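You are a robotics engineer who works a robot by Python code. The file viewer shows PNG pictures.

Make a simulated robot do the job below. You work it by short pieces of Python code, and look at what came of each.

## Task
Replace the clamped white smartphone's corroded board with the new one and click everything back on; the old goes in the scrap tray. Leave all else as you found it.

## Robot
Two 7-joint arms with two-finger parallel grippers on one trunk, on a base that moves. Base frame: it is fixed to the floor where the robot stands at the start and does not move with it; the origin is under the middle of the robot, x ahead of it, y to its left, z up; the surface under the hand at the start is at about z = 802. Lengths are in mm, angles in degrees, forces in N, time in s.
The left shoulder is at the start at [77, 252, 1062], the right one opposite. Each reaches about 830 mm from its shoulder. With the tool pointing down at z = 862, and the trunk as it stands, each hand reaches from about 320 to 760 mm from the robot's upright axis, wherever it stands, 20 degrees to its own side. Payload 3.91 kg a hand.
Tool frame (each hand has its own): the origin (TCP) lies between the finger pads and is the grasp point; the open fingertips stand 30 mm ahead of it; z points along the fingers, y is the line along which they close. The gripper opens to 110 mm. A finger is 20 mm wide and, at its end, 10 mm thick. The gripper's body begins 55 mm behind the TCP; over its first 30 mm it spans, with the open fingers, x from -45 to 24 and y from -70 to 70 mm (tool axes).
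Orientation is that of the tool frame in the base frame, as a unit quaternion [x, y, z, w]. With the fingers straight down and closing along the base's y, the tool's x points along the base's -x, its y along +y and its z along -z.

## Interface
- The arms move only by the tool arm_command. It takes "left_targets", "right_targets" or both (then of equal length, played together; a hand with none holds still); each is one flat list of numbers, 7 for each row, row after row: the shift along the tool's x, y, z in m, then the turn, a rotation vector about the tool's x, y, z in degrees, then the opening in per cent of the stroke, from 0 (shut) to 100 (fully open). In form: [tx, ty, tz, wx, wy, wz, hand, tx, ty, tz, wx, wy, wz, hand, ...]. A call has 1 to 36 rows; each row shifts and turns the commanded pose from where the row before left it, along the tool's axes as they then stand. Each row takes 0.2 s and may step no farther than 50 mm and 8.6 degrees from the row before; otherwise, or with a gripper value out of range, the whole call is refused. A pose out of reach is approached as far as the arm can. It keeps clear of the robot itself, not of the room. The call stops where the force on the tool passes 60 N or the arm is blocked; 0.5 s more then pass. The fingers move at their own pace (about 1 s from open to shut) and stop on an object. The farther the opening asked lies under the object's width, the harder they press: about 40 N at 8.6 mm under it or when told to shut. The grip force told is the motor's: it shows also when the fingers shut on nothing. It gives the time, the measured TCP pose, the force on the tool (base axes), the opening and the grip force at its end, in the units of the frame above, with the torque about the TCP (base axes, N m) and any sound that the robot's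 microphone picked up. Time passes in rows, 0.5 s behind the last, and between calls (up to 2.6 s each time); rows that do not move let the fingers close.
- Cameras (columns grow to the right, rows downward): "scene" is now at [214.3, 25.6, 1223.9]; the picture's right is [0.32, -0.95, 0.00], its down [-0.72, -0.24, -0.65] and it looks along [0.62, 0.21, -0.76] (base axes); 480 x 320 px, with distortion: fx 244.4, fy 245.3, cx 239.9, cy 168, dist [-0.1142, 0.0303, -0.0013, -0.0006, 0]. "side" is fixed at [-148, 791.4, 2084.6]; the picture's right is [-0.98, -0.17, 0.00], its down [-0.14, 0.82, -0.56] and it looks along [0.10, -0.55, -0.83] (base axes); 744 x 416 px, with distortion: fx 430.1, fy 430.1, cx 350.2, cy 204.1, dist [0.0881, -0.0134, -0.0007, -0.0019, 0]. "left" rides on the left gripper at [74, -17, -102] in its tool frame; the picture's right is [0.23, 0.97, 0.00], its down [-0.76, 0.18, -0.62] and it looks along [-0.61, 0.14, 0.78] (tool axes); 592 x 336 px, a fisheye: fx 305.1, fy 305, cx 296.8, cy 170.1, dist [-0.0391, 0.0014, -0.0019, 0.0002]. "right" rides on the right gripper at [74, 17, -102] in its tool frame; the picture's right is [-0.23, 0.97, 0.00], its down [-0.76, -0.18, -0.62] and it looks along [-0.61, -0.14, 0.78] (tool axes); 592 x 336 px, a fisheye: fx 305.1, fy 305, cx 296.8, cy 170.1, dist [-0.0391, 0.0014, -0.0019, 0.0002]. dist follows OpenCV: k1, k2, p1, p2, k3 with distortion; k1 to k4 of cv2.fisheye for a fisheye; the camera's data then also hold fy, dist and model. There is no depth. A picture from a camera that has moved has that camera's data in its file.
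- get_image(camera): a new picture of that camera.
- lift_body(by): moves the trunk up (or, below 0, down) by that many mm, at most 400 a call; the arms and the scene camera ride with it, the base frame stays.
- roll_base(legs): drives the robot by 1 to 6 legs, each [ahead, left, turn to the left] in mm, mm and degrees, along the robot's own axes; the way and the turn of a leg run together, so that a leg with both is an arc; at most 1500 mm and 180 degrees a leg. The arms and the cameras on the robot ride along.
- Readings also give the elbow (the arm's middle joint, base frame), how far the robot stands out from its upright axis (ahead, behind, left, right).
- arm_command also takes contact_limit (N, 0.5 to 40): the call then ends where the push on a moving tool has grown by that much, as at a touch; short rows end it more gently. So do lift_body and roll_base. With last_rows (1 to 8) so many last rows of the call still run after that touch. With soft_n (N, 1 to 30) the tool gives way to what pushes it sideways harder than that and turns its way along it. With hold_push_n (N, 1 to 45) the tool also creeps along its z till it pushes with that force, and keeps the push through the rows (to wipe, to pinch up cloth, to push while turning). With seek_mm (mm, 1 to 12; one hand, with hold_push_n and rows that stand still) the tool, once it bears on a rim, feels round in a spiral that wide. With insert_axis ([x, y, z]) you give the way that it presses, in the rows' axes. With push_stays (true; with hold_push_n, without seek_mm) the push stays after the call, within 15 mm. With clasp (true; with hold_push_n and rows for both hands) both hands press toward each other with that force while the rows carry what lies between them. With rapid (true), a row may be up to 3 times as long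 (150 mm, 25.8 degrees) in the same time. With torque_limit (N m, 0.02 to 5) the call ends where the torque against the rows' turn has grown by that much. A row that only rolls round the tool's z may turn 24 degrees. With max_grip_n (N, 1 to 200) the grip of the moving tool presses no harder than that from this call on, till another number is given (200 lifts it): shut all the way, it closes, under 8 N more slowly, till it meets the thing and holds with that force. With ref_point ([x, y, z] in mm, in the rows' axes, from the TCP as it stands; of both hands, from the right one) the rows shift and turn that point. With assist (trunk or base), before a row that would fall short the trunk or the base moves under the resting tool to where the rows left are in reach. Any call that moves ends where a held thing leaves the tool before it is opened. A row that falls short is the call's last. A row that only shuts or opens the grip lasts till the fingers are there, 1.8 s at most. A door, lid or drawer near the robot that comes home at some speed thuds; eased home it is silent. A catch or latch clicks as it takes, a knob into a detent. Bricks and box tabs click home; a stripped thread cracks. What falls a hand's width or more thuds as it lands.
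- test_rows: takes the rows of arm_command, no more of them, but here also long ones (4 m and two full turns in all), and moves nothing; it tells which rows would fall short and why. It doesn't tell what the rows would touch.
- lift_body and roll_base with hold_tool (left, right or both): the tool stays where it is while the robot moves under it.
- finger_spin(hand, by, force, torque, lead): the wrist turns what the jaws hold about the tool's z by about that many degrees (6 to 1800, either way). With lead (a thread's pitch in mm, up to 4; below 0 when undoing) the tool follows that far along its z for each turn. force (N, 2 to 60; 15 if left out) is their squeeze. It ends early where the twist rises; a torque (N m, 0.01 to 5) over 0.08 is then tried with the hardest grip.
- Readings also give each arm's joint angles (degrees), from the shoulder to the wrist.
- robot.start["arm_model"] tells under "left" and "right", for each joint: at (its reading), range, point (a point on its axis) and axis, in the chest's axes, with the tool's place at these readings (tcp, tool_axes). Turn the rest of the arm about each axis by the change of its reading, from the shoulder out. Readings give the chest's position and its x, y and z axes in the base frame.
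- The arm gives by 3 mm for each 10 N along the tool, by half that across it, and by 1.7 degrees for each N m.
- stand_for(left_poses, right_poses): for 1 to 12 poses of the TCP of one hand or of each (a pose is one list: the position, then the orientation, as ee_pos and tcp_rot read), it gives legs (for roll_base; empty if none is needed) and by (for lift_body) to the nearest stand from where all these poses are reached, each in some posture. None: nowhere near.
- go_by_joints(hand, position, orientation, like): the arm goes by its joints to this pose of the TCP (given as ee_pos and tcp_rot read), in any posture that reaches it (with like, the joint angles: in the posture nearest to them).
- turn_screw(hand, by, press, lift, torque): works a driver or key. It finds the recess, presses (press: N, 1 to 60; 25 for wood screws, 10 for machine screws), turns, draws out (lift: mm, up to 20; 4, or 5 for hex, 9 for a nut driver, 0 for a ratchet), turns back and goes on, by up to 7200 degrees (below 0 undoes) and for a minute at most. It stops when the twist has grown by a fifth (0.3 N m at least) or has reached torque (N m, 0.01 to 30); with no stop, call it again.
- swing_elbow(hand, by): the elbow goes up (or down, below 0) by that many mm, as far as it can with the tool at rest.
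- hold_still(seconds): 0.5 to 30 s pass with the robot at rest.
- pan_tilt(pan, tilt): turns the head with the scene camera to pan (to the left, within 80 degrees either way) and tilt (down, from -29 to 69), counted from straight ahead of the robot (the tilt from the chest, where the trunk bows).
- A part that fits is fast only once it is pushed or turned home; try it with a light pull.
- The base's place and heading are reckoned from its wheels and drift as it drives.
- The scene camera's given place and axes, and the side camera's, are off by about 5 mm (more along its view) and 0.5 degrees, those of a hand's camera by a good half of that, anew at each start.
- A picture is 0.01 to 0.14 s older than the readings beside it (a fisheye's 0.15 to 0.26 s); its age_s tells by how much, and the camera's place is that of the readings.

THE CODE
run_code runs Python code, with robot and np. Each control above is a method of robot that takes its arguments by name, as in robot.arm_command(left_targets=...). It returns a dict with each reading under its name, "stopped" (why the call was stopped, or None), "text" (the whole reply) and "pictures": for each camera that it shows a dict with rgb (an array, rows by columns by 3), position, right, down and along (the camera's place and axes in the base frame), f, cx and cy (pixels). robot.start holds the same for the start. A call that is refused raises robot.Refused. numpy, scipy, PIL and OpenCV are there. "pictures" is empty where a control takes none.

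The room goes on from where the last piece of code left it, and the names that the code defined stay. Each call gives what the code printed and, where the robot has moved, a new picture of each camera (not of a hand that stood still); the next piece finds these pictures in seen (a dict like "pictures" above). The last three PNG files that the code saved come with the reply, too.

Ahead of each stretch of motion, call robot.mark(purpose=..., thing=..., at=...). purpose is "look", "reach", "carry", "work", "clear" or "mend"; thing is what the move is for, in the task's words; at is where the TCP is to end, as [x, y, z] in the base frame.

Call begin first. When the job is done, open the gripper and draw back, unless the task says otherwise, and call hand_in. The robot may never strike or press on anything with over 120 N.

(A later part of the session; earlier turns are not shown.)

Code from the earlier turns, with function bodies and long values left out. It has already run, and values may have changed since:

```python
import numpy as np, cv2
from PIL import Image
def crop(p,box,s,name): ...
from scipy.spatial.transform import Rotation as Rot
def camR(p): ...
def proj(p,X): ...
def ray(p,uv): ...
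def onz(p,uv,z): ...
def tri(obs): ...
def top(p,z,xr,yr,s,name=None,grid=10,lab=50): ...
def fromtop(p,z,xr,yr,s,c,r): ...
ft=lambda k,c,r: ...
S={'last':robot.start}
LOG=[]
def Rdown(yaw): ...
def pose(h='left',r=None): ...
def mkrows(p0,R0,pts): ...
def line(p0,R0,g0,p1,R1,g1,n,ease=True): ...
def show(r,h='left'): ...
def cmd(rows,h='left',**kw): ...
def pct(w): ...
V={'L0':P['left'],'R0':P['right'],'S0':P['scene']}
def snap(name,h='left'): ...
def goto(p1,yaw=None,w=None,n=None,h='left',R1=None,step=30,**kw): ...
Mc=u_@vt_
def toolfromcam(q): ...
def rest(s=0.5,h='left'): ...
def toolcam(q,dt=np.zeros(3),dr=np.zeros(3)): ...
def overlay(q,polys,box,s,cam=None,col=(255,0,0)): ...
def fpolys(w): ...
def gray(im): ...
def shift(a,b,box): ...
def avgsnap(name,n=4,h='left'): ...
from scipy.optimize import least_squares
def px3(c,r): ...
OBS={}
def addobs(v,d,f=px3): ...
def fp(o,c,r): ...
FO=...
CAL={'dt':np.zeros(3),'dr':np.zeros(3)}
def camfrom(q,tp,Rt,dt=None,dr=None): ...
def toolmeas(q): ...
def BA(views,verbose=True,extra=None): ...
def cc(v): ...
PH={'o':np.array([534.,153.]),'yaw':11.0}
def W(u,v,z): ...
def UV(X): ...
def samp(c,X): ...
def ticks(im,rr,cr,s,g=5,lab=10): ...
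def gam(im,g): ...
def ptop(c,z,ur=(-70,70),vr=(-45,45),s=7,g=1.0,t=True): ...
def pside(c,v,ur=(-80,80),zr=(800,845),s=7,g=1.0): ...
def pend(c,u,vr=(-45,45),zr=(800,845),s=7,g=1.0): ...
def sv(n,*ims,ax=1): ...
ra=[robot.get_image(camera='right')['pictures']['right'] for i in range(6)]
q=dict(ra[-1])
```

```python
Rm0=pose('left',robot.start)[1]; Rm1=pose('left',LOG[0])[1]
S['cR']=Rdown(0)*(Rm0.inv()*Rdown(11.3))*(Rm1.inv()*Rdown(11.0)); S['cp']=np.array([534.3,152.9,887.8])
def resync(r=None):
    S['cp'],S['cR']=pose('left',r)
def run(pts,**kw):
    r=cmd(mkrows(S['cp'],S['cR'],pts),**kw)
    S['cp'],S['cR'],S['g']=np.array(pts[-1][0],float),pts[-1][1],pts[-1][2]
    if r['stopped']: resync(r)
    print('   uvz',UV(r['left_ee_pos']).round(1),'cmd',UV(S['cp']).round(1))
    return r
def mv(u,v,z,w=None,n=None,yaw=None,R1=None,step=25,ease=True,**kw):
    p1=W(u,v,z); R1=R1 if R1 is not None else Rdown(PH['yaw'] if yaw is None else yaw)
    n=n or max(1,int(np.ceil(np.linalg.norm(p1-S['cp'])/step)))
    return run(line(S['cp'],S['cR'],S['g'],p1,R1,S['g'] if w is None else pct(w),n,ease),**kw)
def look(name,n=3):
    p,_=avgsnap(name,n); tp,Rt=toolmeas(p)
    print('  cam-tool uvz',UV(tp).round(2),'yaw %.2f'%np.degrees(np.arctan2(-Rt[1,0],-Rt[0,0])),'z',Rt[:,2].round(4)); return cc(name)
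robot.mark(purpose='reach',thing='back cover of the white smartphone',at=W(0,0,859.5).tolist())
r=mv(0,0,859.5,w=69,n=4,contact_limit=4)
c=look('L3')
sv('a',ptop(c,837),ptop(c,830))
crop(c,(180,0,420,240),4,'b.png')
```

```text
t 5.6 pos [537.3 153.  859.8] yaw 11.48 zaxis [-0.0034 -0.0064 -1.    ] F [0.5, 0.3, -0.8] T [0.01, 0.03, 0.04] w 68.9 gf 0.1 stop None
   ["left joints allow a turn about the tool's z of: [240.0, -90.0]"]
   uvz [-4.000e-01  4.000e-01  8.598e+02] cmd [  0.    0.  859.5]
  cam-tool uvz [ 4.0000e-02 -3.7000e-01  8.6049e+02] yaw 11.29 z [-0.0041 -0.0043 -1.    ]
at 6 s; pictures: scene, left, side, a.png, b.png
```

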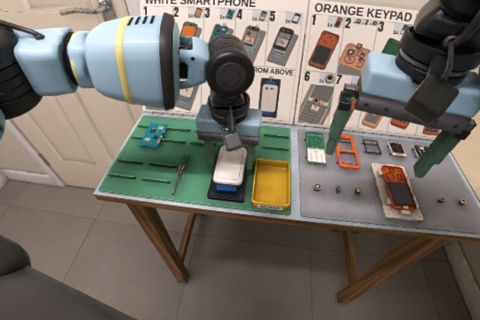

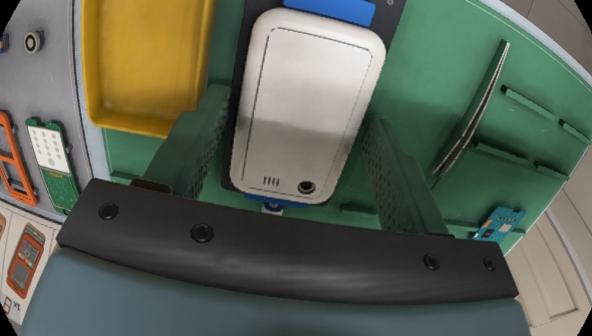

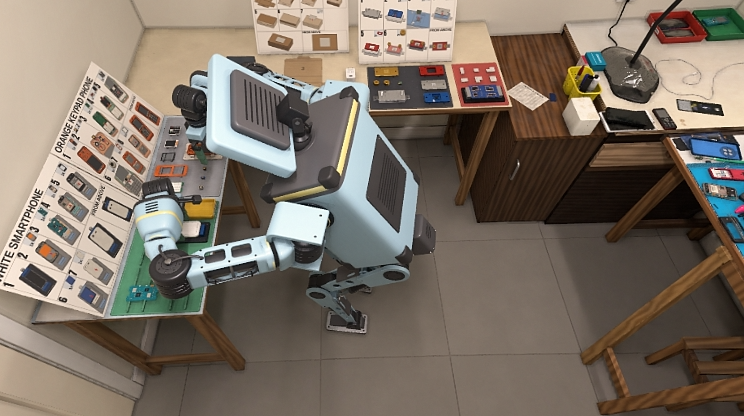

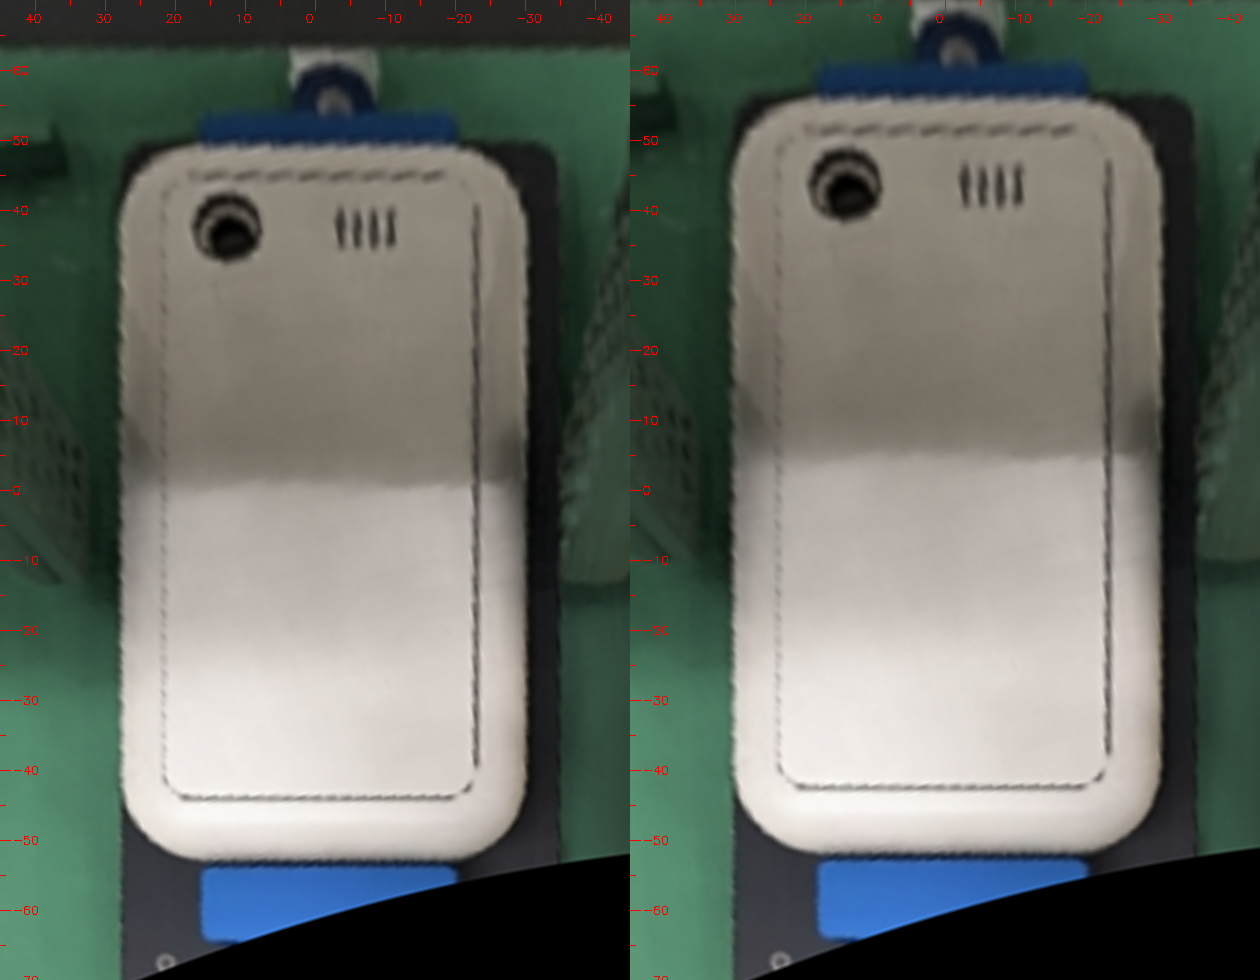

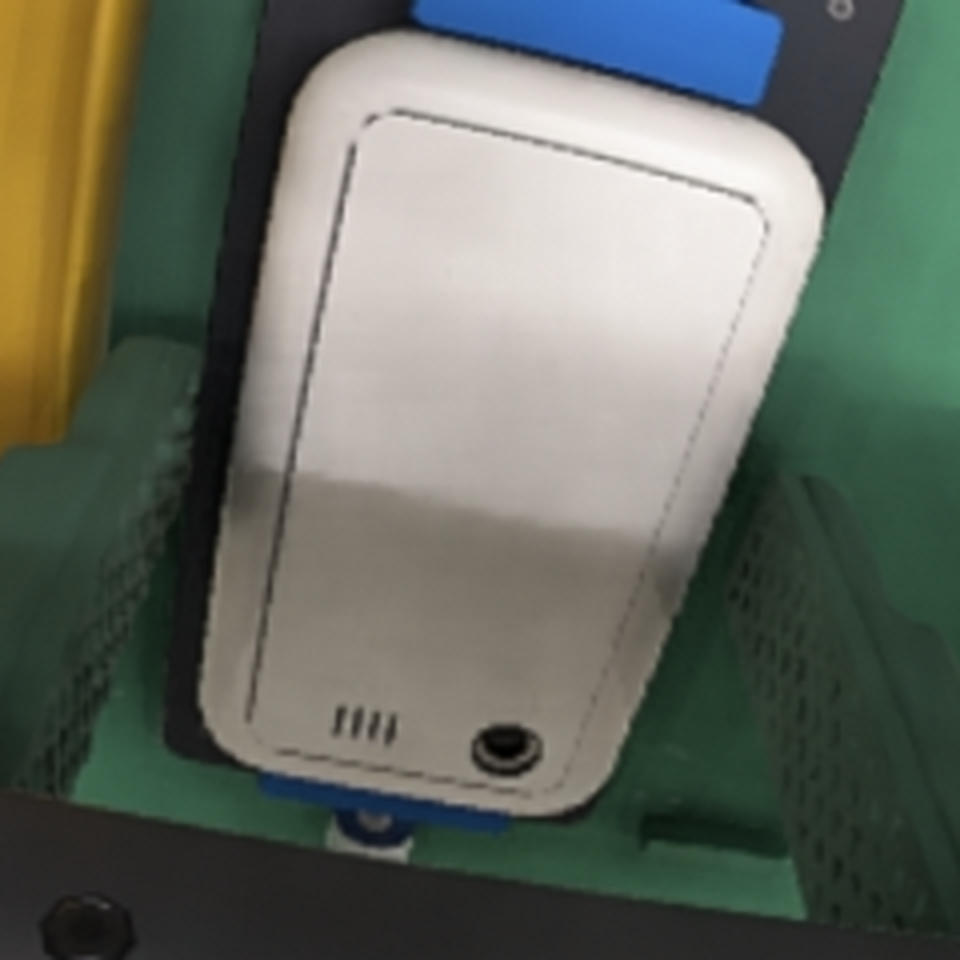

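```python
np.set_printoptions(suppress=True,linewidth=170)
def grip(w,force=None,n=1,**kw):
    if force: kw['max_grip_n']=force
    return run([(S['cp'],S['cR'],pct(w))]*n,**kw)
r=grip(0,28)
c=look('cover_grip')
sv('a',ptop(c,837),ptop(c,830))
```

```text
t 6.8 pos [537.1 153.1 859.6] yaw 11.36 zaxis [ 0.0002 -0.002  -1.    ] F [-0.4, -0.2, 0.3] T [0.03, -0.02, -0.01] w 59.2 gf 23.2 stop None
   ["left joints allow a turn about the tool's z of: [240.0, -90.0]"]
   uvz [ -0.5   0.5 859.6] cmd [  0.    0.  859.5]
  cam-tool uvz [ -0.2   -0.57 860.83] yaw 11.29 z [ 0.0018  0.0003 -1.    ]
at 7 s; pictures: scene, left, side, a.png
```

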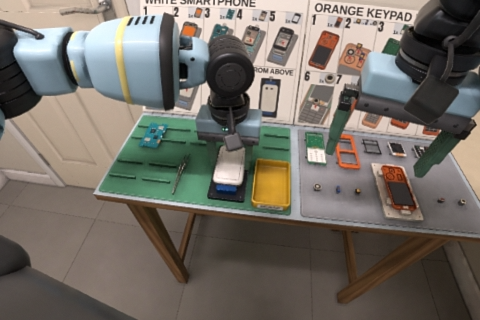

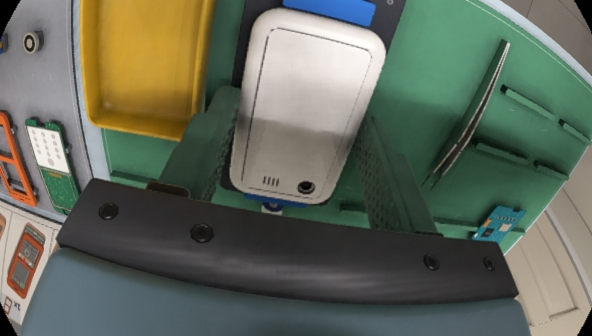

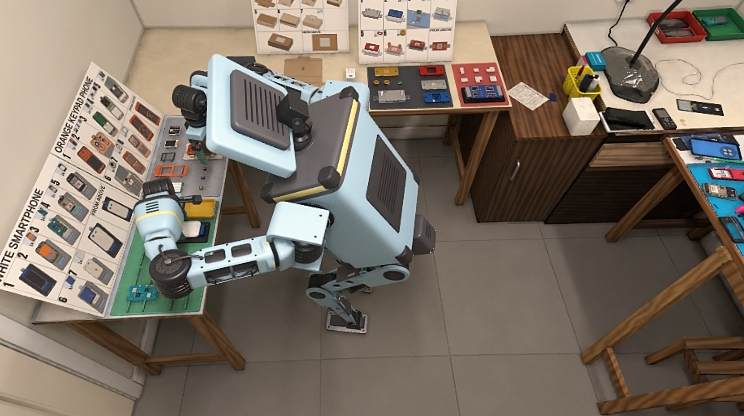

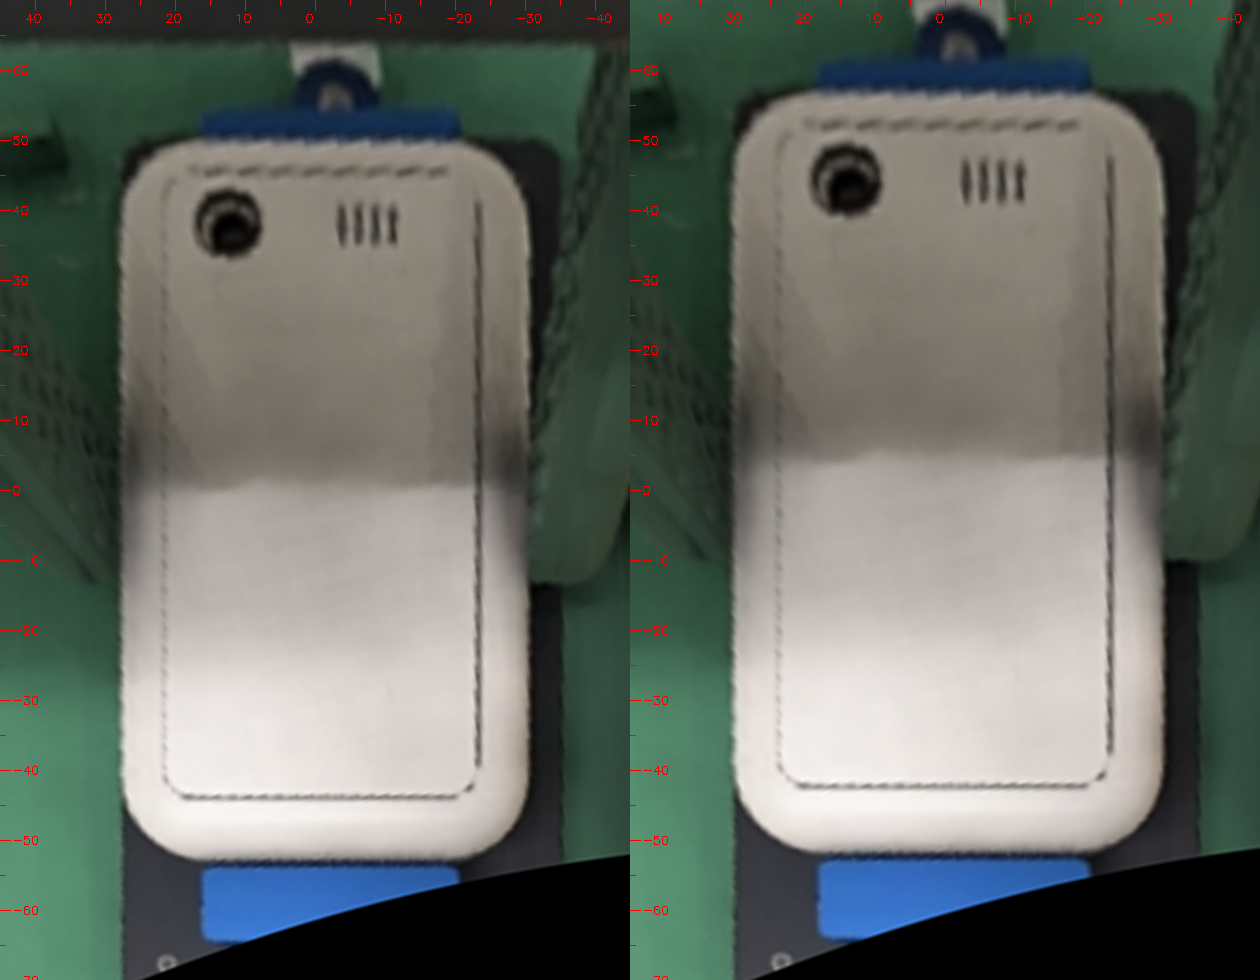

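```python
robot.mark(purpose='work',thing='back cover: pull it off',at=W(0,0,880).tolist())
r=mv(0,0,880,n=8,ease=False,contact_limit=35)
c=look('cover_up')
crop(c,(180,0,420,240),4,'b.png')
```

```text
t 8.9 pos [536.  153.9 881.1] yaw 11.36 zaxis [ 0.0002 -0.002  -1.    ] F [-0.3, 0.2, 0.6] T [0.0, -0.01, 0.01] w 59.2 gf 23.3 stop None
   ["left joints allow a turn about the tool's z of: [240.0, -90.0]", 'heard: pop']
   uvz [ -1.5   1.5 881.1] cmd [  0.   0. 880.]
  cam-tool uvz [ -0.98   0.26 880.93] yaw 11.38 z [ 0.     -0.0022 -1.    ]
at 9 s; pictures: scene, left, side, b.png
```

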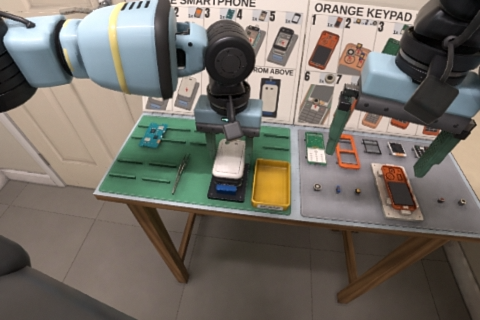

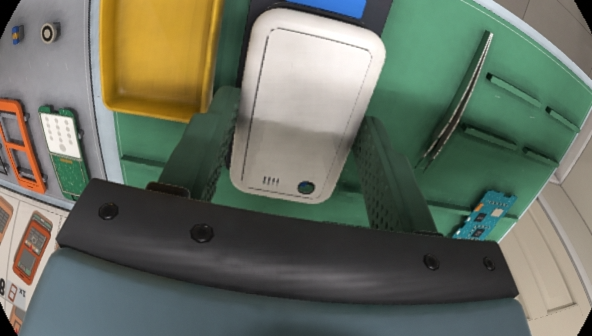

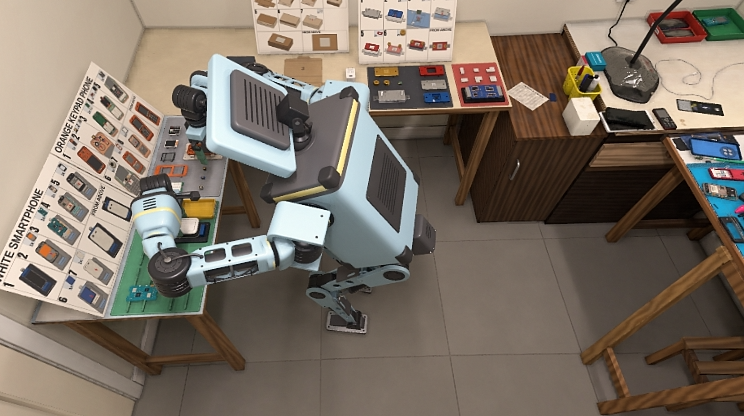

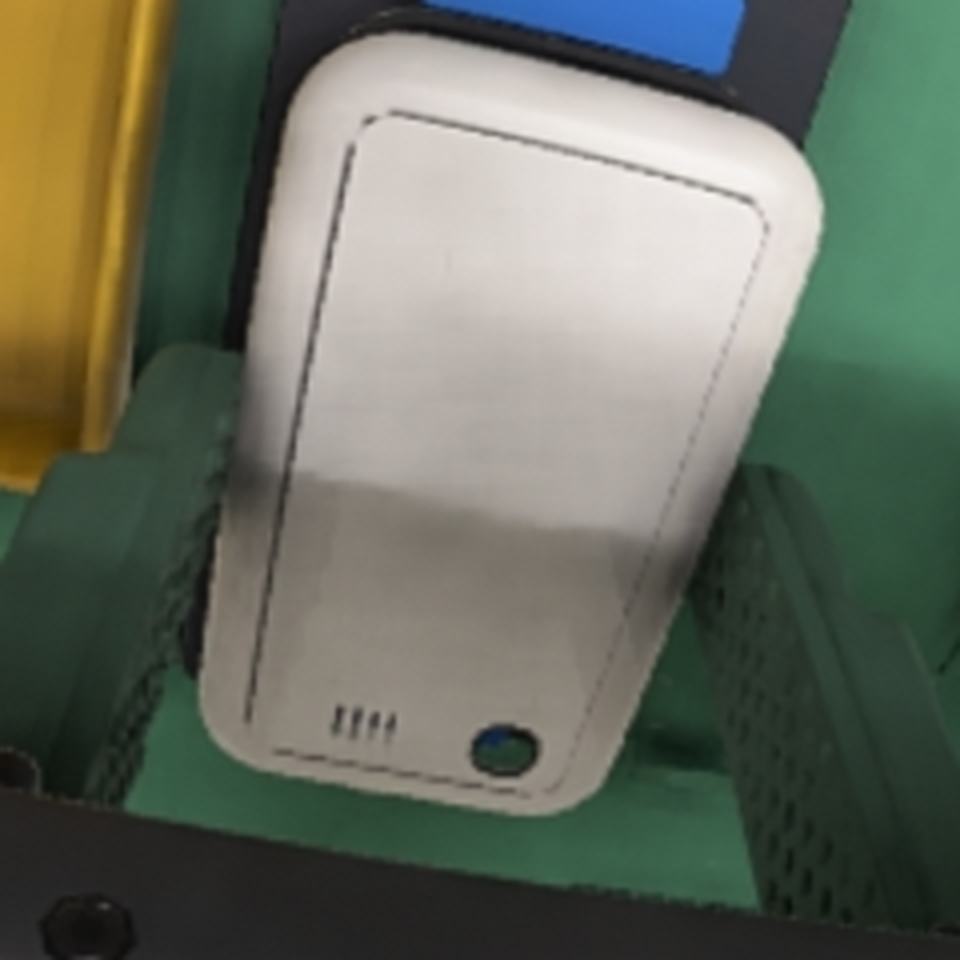

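```python
sv('a',ptop(cc('L0'),807,ur=(-130,150),vr=(-130,310),s=3))
sv('b',ptop(cc('L1'),807,ur=(-130,150),vr=(-130,310),s=3))
sv('c',ptop(cc('cover_grip'),807,ur=(-130,150),vr=(-130,310),s=3))
```

```text
at 9 s; pictures: a.png, b.png, c.png
```

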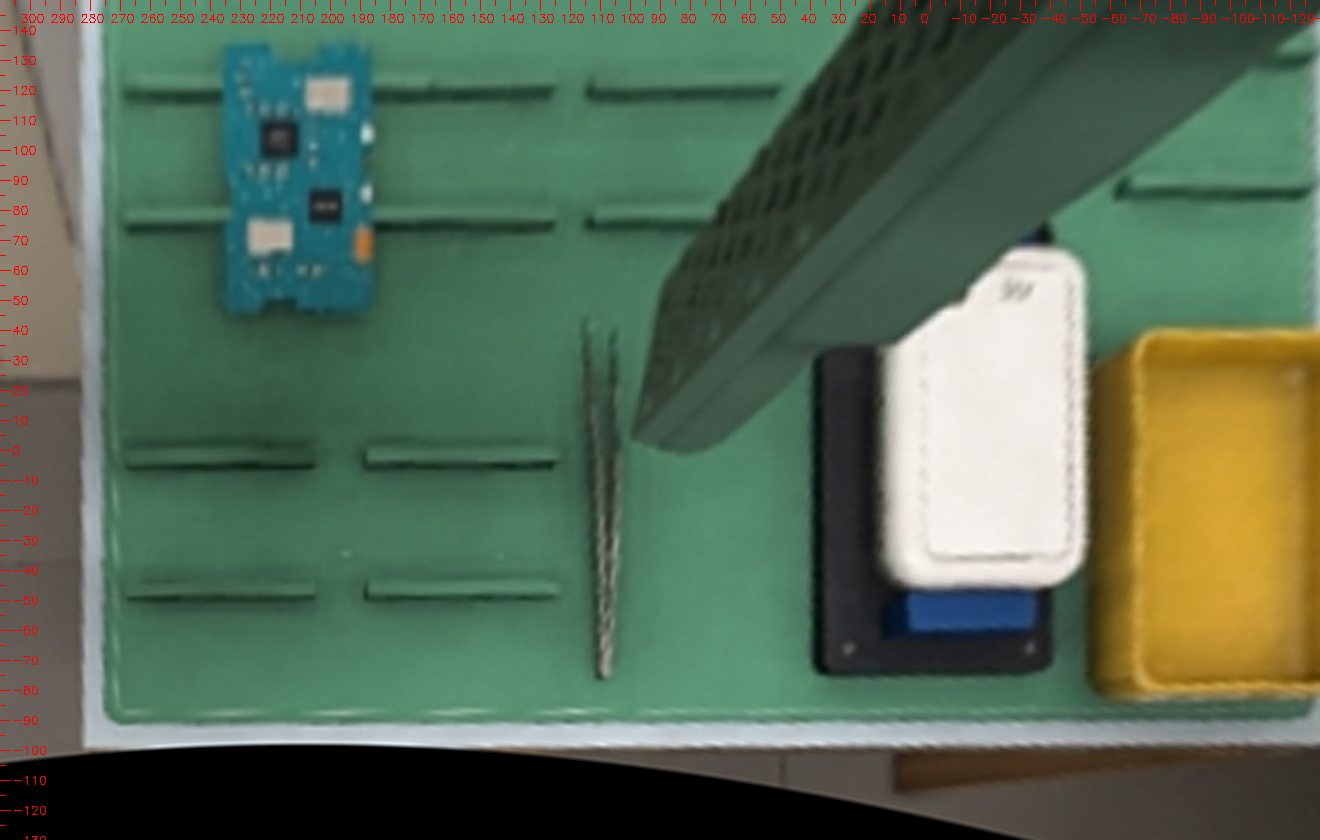

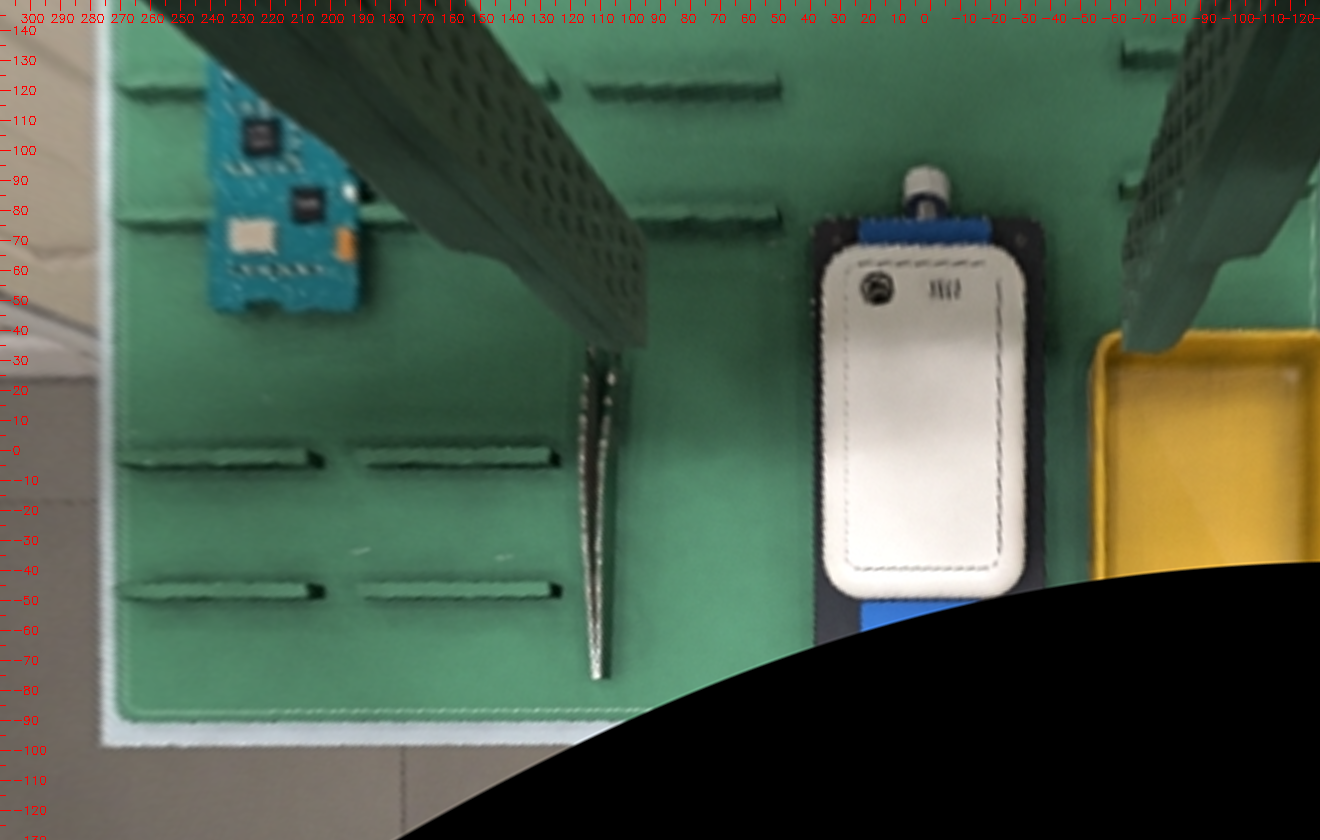

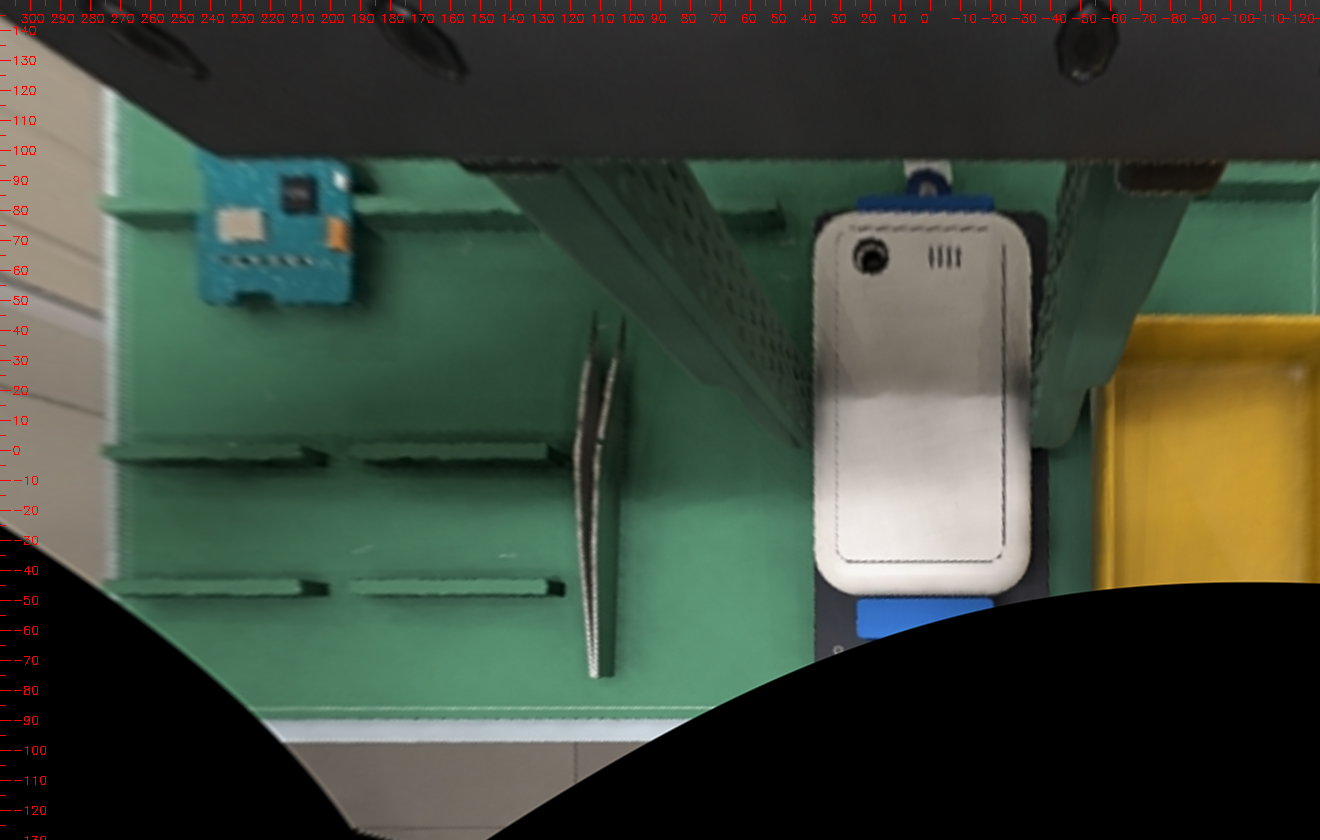

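```python
def arc(u,v,z,zc,w=None,yaw=None,vmax=32,wdelay=0.0,**kw):
    """flowing path: rise to zc, cross, sink to z (rounded corners)"""
    p0=S['cp']; p1=W(u,v,z); R0=S['cR']; R1=Rdown(PH['yaw'] if yaw is None else yaw)
    g0=S['g']; g1=g0 if w is None else pct(w)
    zc=max(zc,p0[2],z)
    a=np.r_[p0[:2],zc]; b=np.r_[p1[:2],zc]; L=np.linalg.norm(b-a); d=(b-a)/max(L,1e-6)
    P_=[p0]
    def corner(c,e0,e1):
        for t in np.linspace(0,1,12): P_.append((1-t)**2*e0+2*t*(1-t)*c+t*t*e1)
    r0=min(15,zc-p0[2]); r1=min(15,zc-z); h=min(30,L/2)
    corner(a,a-[0,0,r0],a+d*h); corner(b,b-d*h,b-[0,0,r1]); P_.append(p1)
    P_=np.array(P_); s=np.r_[0,np.cumsum(np.linalg.norm(np.diff(P_,axis=0),axis=1)+1e-9)]
    n=max(3,int(np.ceil(s[-1]/vmax*1.35))); pts=[]; rv=(R0.inv()*R1).as_rotvec()
    for i in range(1,n+1):
        t=i/n; e=0.3*t+0.7*(3*t*t-2*t**3)
        p=np.array([np.interp(e*s[-1],s,P_[:,k]) for k in range(3)])
        gt=np.clip((t-wdelay)/(0.8-wdelay),0,1)
        pts.append((p,R0*Rot.from_rotvec(rv*e),g0+(g1-g0)*gt))
    return run(pts,**kw)
SP={'A':(-24.5,156.5),'B':(-24.5,236),'C':(98.5,81.5),'D':(109,-95)}
robot.mark(purpose='carry',thing='back cover',at=W(*SP['B'],841).tolist())
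r=arc(*SP['B'],852,885)
c=look('cover_overB')
sv('a',ptop(c,810,ur=(-110,150),vr=(90,310),s=4))
```

```text
t 11.7 pos [465.4 380.2 851.9] yaw 11.36 zaxis [-0.0018 -0.0022 -1.    ] F [0.3, 0.7, -0.2] T [0.0, 0.01, 0.01] w 59.2 gf 23.2 stop None
   ["left joints allow a turn about the tool's z of: [220.0, -120.0]"]
   uvz [-25.9 237.3 851.9] cmd [-24.5 236.  852. ]
  cam-tool uvz [-24.68 235.55 852.99] yaw 11.42 z [-0.0002 -0.0001 -1.    ]
at 12 s; pictures: scene, left, side, a.png
```

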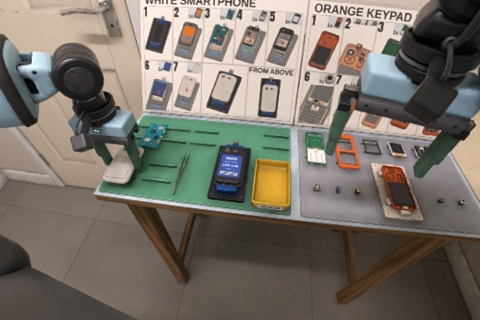

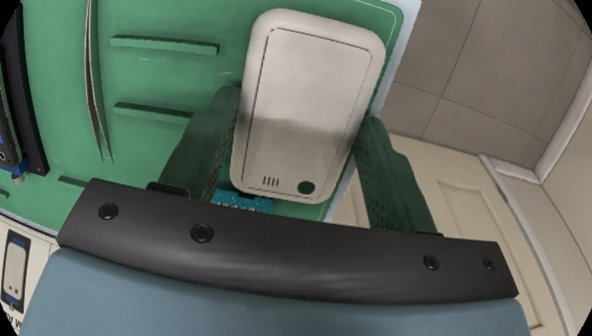

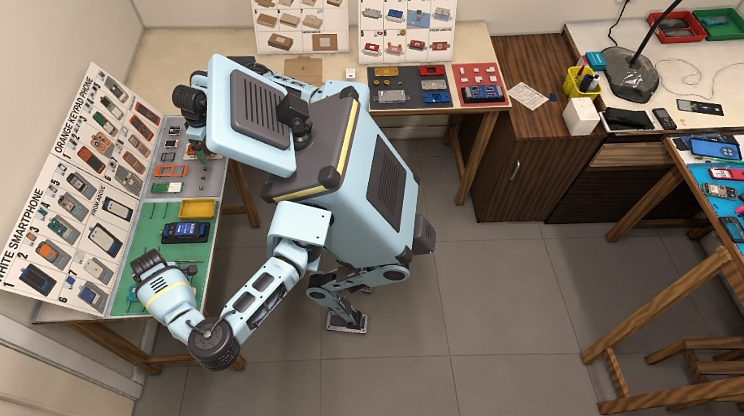

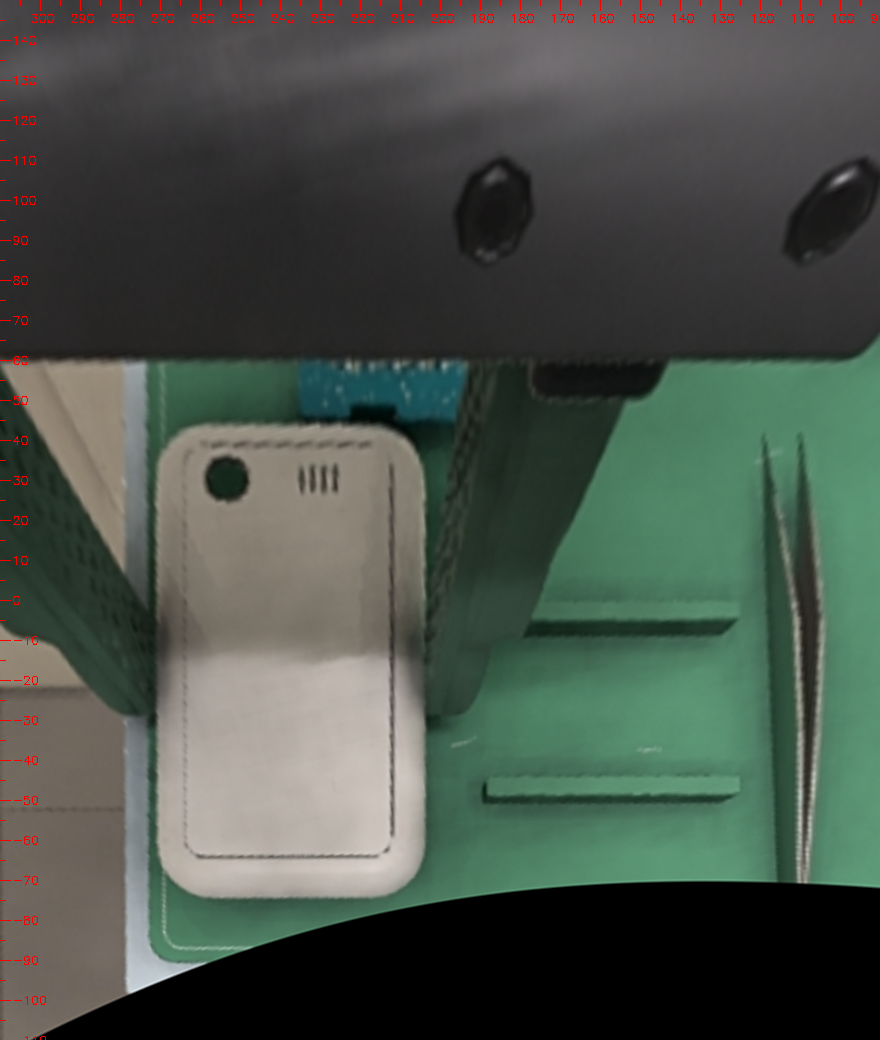

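```python
r=mv(*SP['B'],837,n=6,ease=False,contact_limit=2.5)
c=look('cover_onB')
sv('a',ptop(c,810,ur=(-110,80),vr=(90,310),s=4))
```

```text
t 13.6 pos [465.3 380.  838.9] yaw 11.36 zaxis [ 0.0002 -0.002  -1.    ] F [-0.4, -0.2, -0.5] T [-0.03, -0.01, -0.01] w 59.2 gf 23.2 stop stopped in row 6 (left hand): the force on the tool changed by as much as was asked; the commanded pose now lies on the row's line, as far along as the tool got
   ["left joints allow a turn about the tool's z of: [220.0, -120.0]", "stopped in row 6 (left hand): the force on the tool changed by as much as was asked; the commanded pose now lies on the row's line, as far along as the tool got"]
   uvz [-26.1 237.1 838.9] cmd [-26.1 237.1 838.9]
  cam-tool uvz [-25.05 237.2  840.16] yaw 11.34 z [ 0.0026 -0.0007 -1.    ]
at 14 s; pictures: scene, left, side, a.png
```

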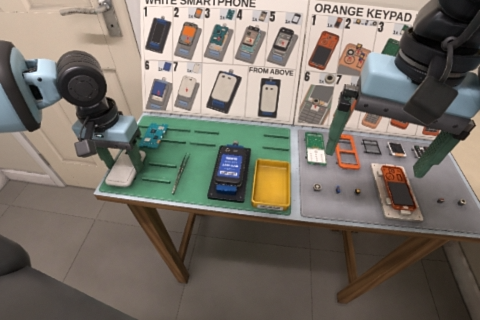

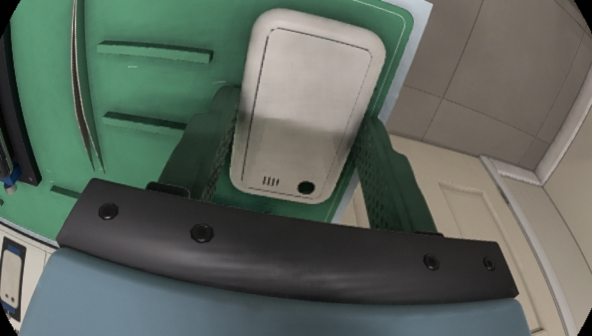

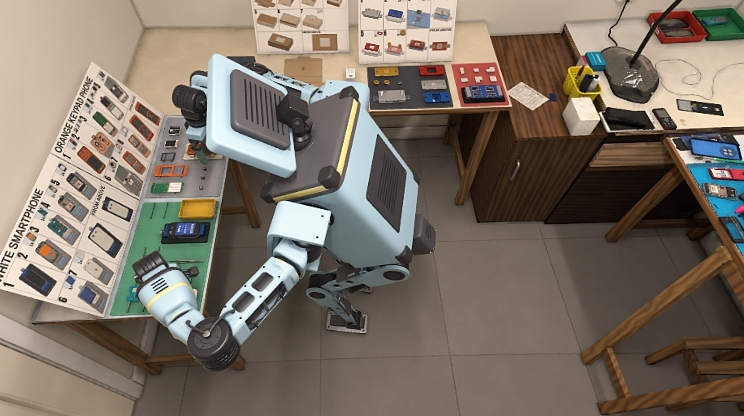

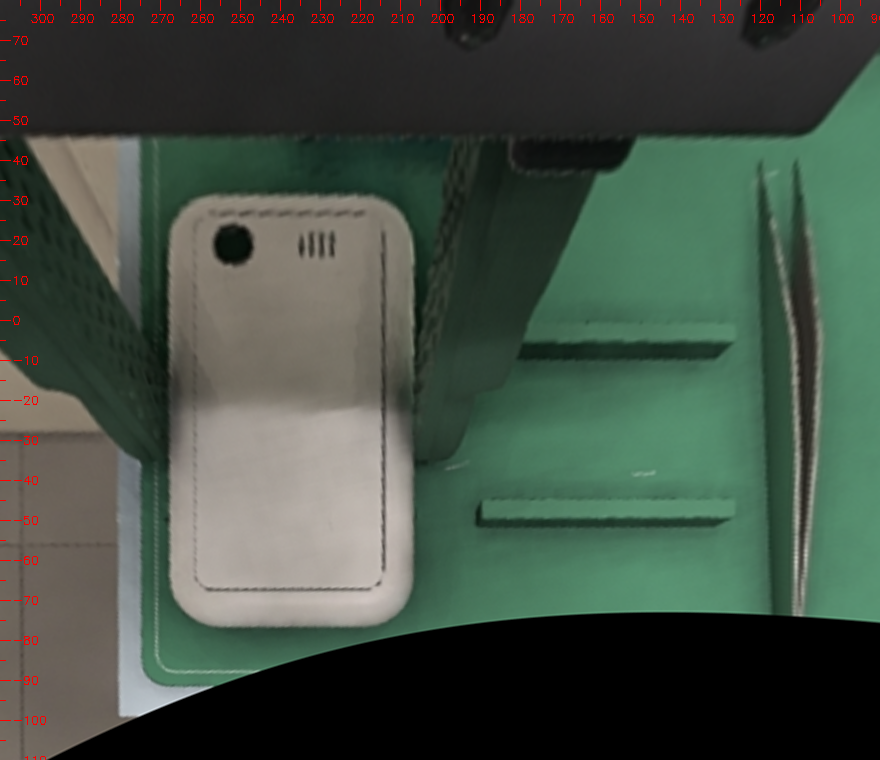

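```python
def run(pts,**kw):
    p0,R0=S['cp'],S['cR']
    r=cmd(mkrows(p0,R0,pts),**kw)
    S['cp'],S['cR'],S['g']=np.array(pts[-1][0],float),pts[-1][1],pts[-1][2]
    if r['stopped']:
        m=np.array(r['left_ee_pos']); best=None; prev=p0
        for p,R,g in pts:
            d=np.asarray(p)-prev; t=np.clip((m-prev)@d/max(d@d,1e-9),0,1); x=prev+t*d
            if best is None or np.linalg.norm(x-m)<best[0]: best=(np.linalg.norm(x-m),x,R,g)
            prev=np.asarray(p)
        if best[0]<3: S['cp'],S['cR']=best[1],best[2]
        else: resync(r); print('RESYNC')
    print('   uvz',UV(r['left_ee_pos']).round(1),'cmd',UV(S['cp']).round(1))
    return r
S['cp']=W(*SP['B'],839.3); S['cR']=Rdown(11.4)
REC={'cover':dict(pick=(0,0,859.5),put=(*SP['B'],839.3),w=59.2)}
robot.mark(purpose='clear',thing='back cover',at=W(*SP['B'],839.3).tolist())
r=grip(68)
c=look('cover_rel')
sc=robot.get_image(camera='scene')['pictures']['scene']
crop(sc,(195,130,270,215),11,'a.png')
sv('b',ptop(cc('cover_onB'),817,ur=(-90,50),vr=(190,280),s=6),ptop(c,817,ur=(-90,50),vr=(190,280),s=6))
crop(V['cover_overB'],(0,0,80,200),5,'c.png')
```

```text
t 14.2 pos [465.3 380.  838.9] yaw 11.36 zaxis [ 0.0002 -0.002  -1.    ] F [1.2, -0.2, 0.4] T [-0.01, -0.04, 0.0] w 68.1 gf 0.1 stop None
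   ["left joints allow a turn about the tool's z of: [220.0, -120.0]"]
   uvz [-26.1 237.1 838.9] cmd [-24.5 236.  839.3]
  cam-tool uvz [-25.05 237.2  840.05] yaw 11.34 z [ 0.0025 -0.0007 -1.    ]
at 14 s; pictures: scene, left, side, a.png, b.png, c.png
```

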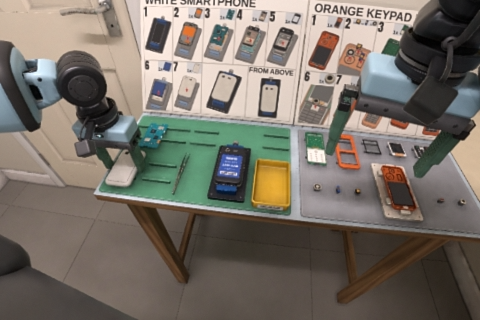

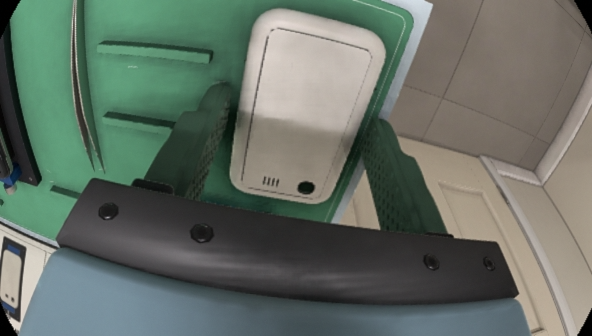

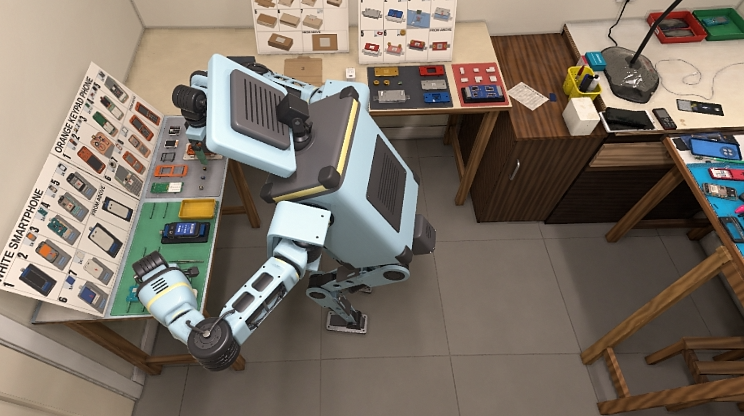

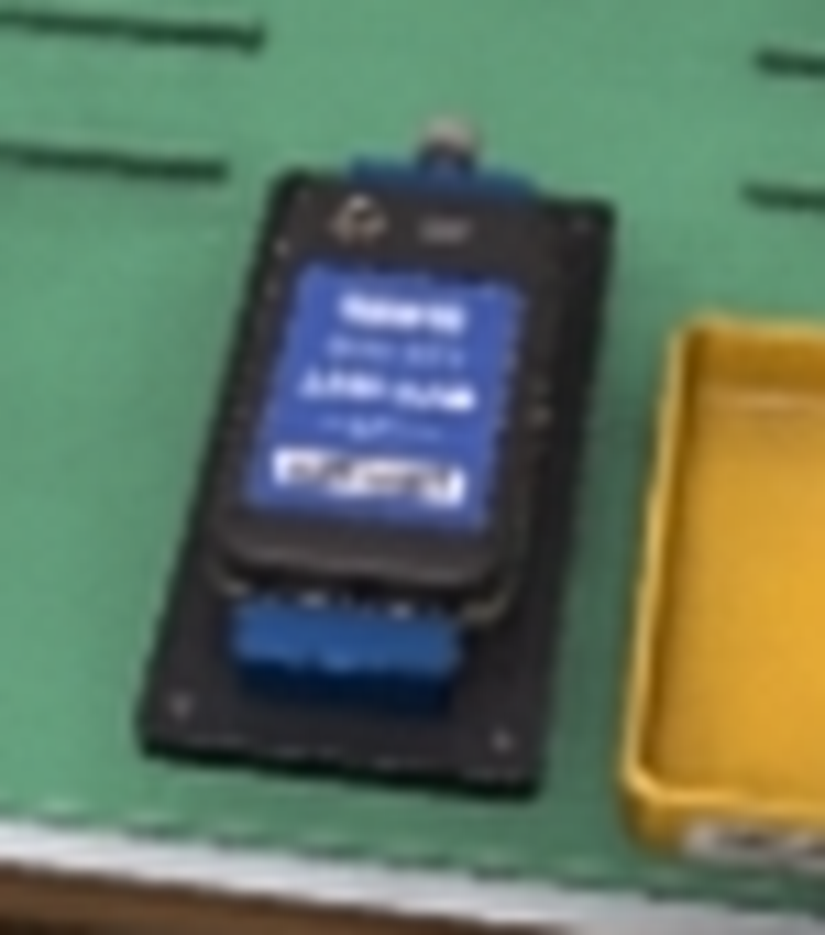

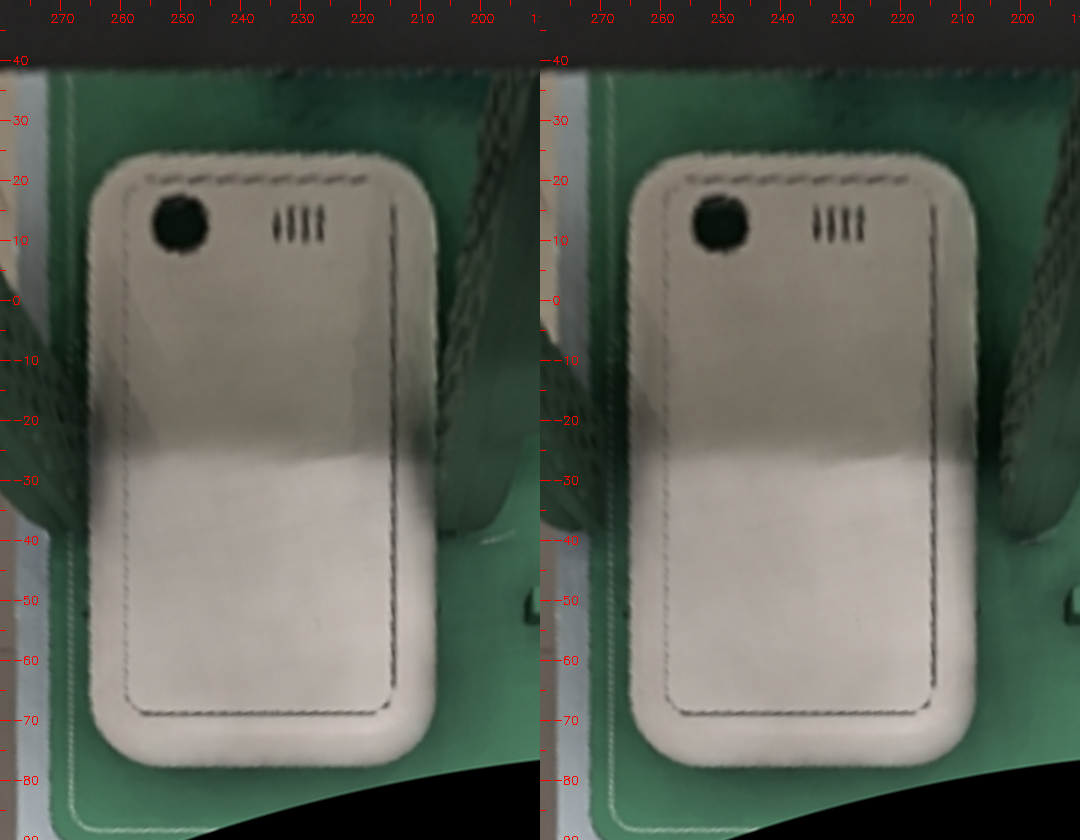

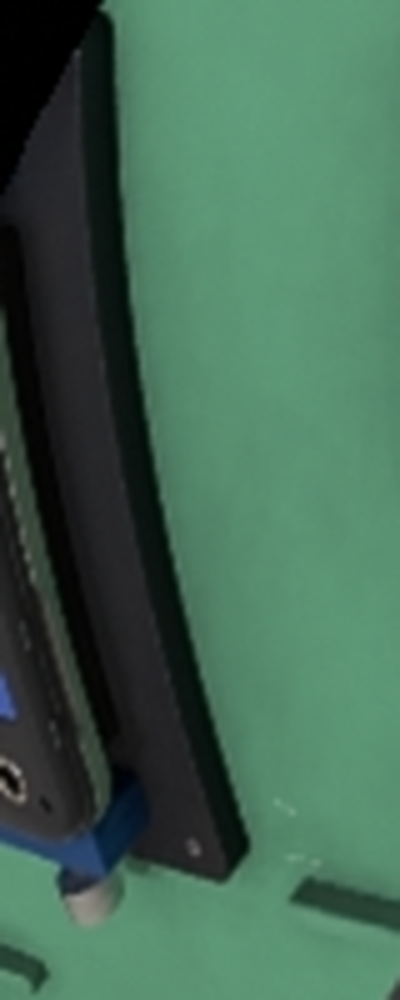

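```python
robot.mark(purpose='reach',thing='battery',at=W(0,0,880).tolist())
r=arc(-8,95,880,880,w=72,wdelay=0.3)
c1=look('bat_side',4)
r=mv(0,0,882,n=4)
c2=look('bat_top',4)
sv('a',ptop(c1,835,g=0.6),ptop(c2,835,g=0.6))
im=Image.fromarray(gam(c1['rgb'],0.6)).crop((40,0,220,240)).resize((900,1200),Image.BICUBIC); im.save('b.png')
im=Image.fromarray(gam(c2['rgb'],0.6)).crop((210,0,400,210)).resize((950,1050),Image.BICUBIC); im.save('c.png')
```

```text
t 16.3 pos [510.3 243.8 879.6] yaw 11.48 zaxis [ 0.  0. -1.] F [-0.5, 0.6, 1.5] T [0.01, -0.02, -0.01] w 71.0 gf 0.0 stop None
   ["left joints allow a turn about the tool's z of: [240.0, -100.0]"]
   uvz [ -8.9  94.7 879.6] cmd [ -8.  95. 880.]
  cam-tool uvz [ -7.75  94.67 880.86] yaw 11.49 z [-0.0013  0.0015 -1.    ]
t 17.5 pos [537.8 152.  882.7] yaw 11.59 zaxis [ 0.002   0.0002 -1.    ] F [-0.3, -0.5, 0.3] T [0.03, -0.02, 0.04] w 71.0 gf 0.1 stop None
   ["left joints allow a turn about the tool's z of: [240.0, -90.0]"]
   uvz [ -0.1  -0.7 882.7] cmd [  0.   0. 882.]
  cam-tool uvz [  0.19   0.66 882.87] yaw 11.59 z [-0.0002  0.0024 -1.    ]
at 17 s; pictures: scene, left, side, a.png, b.png, c.png
```

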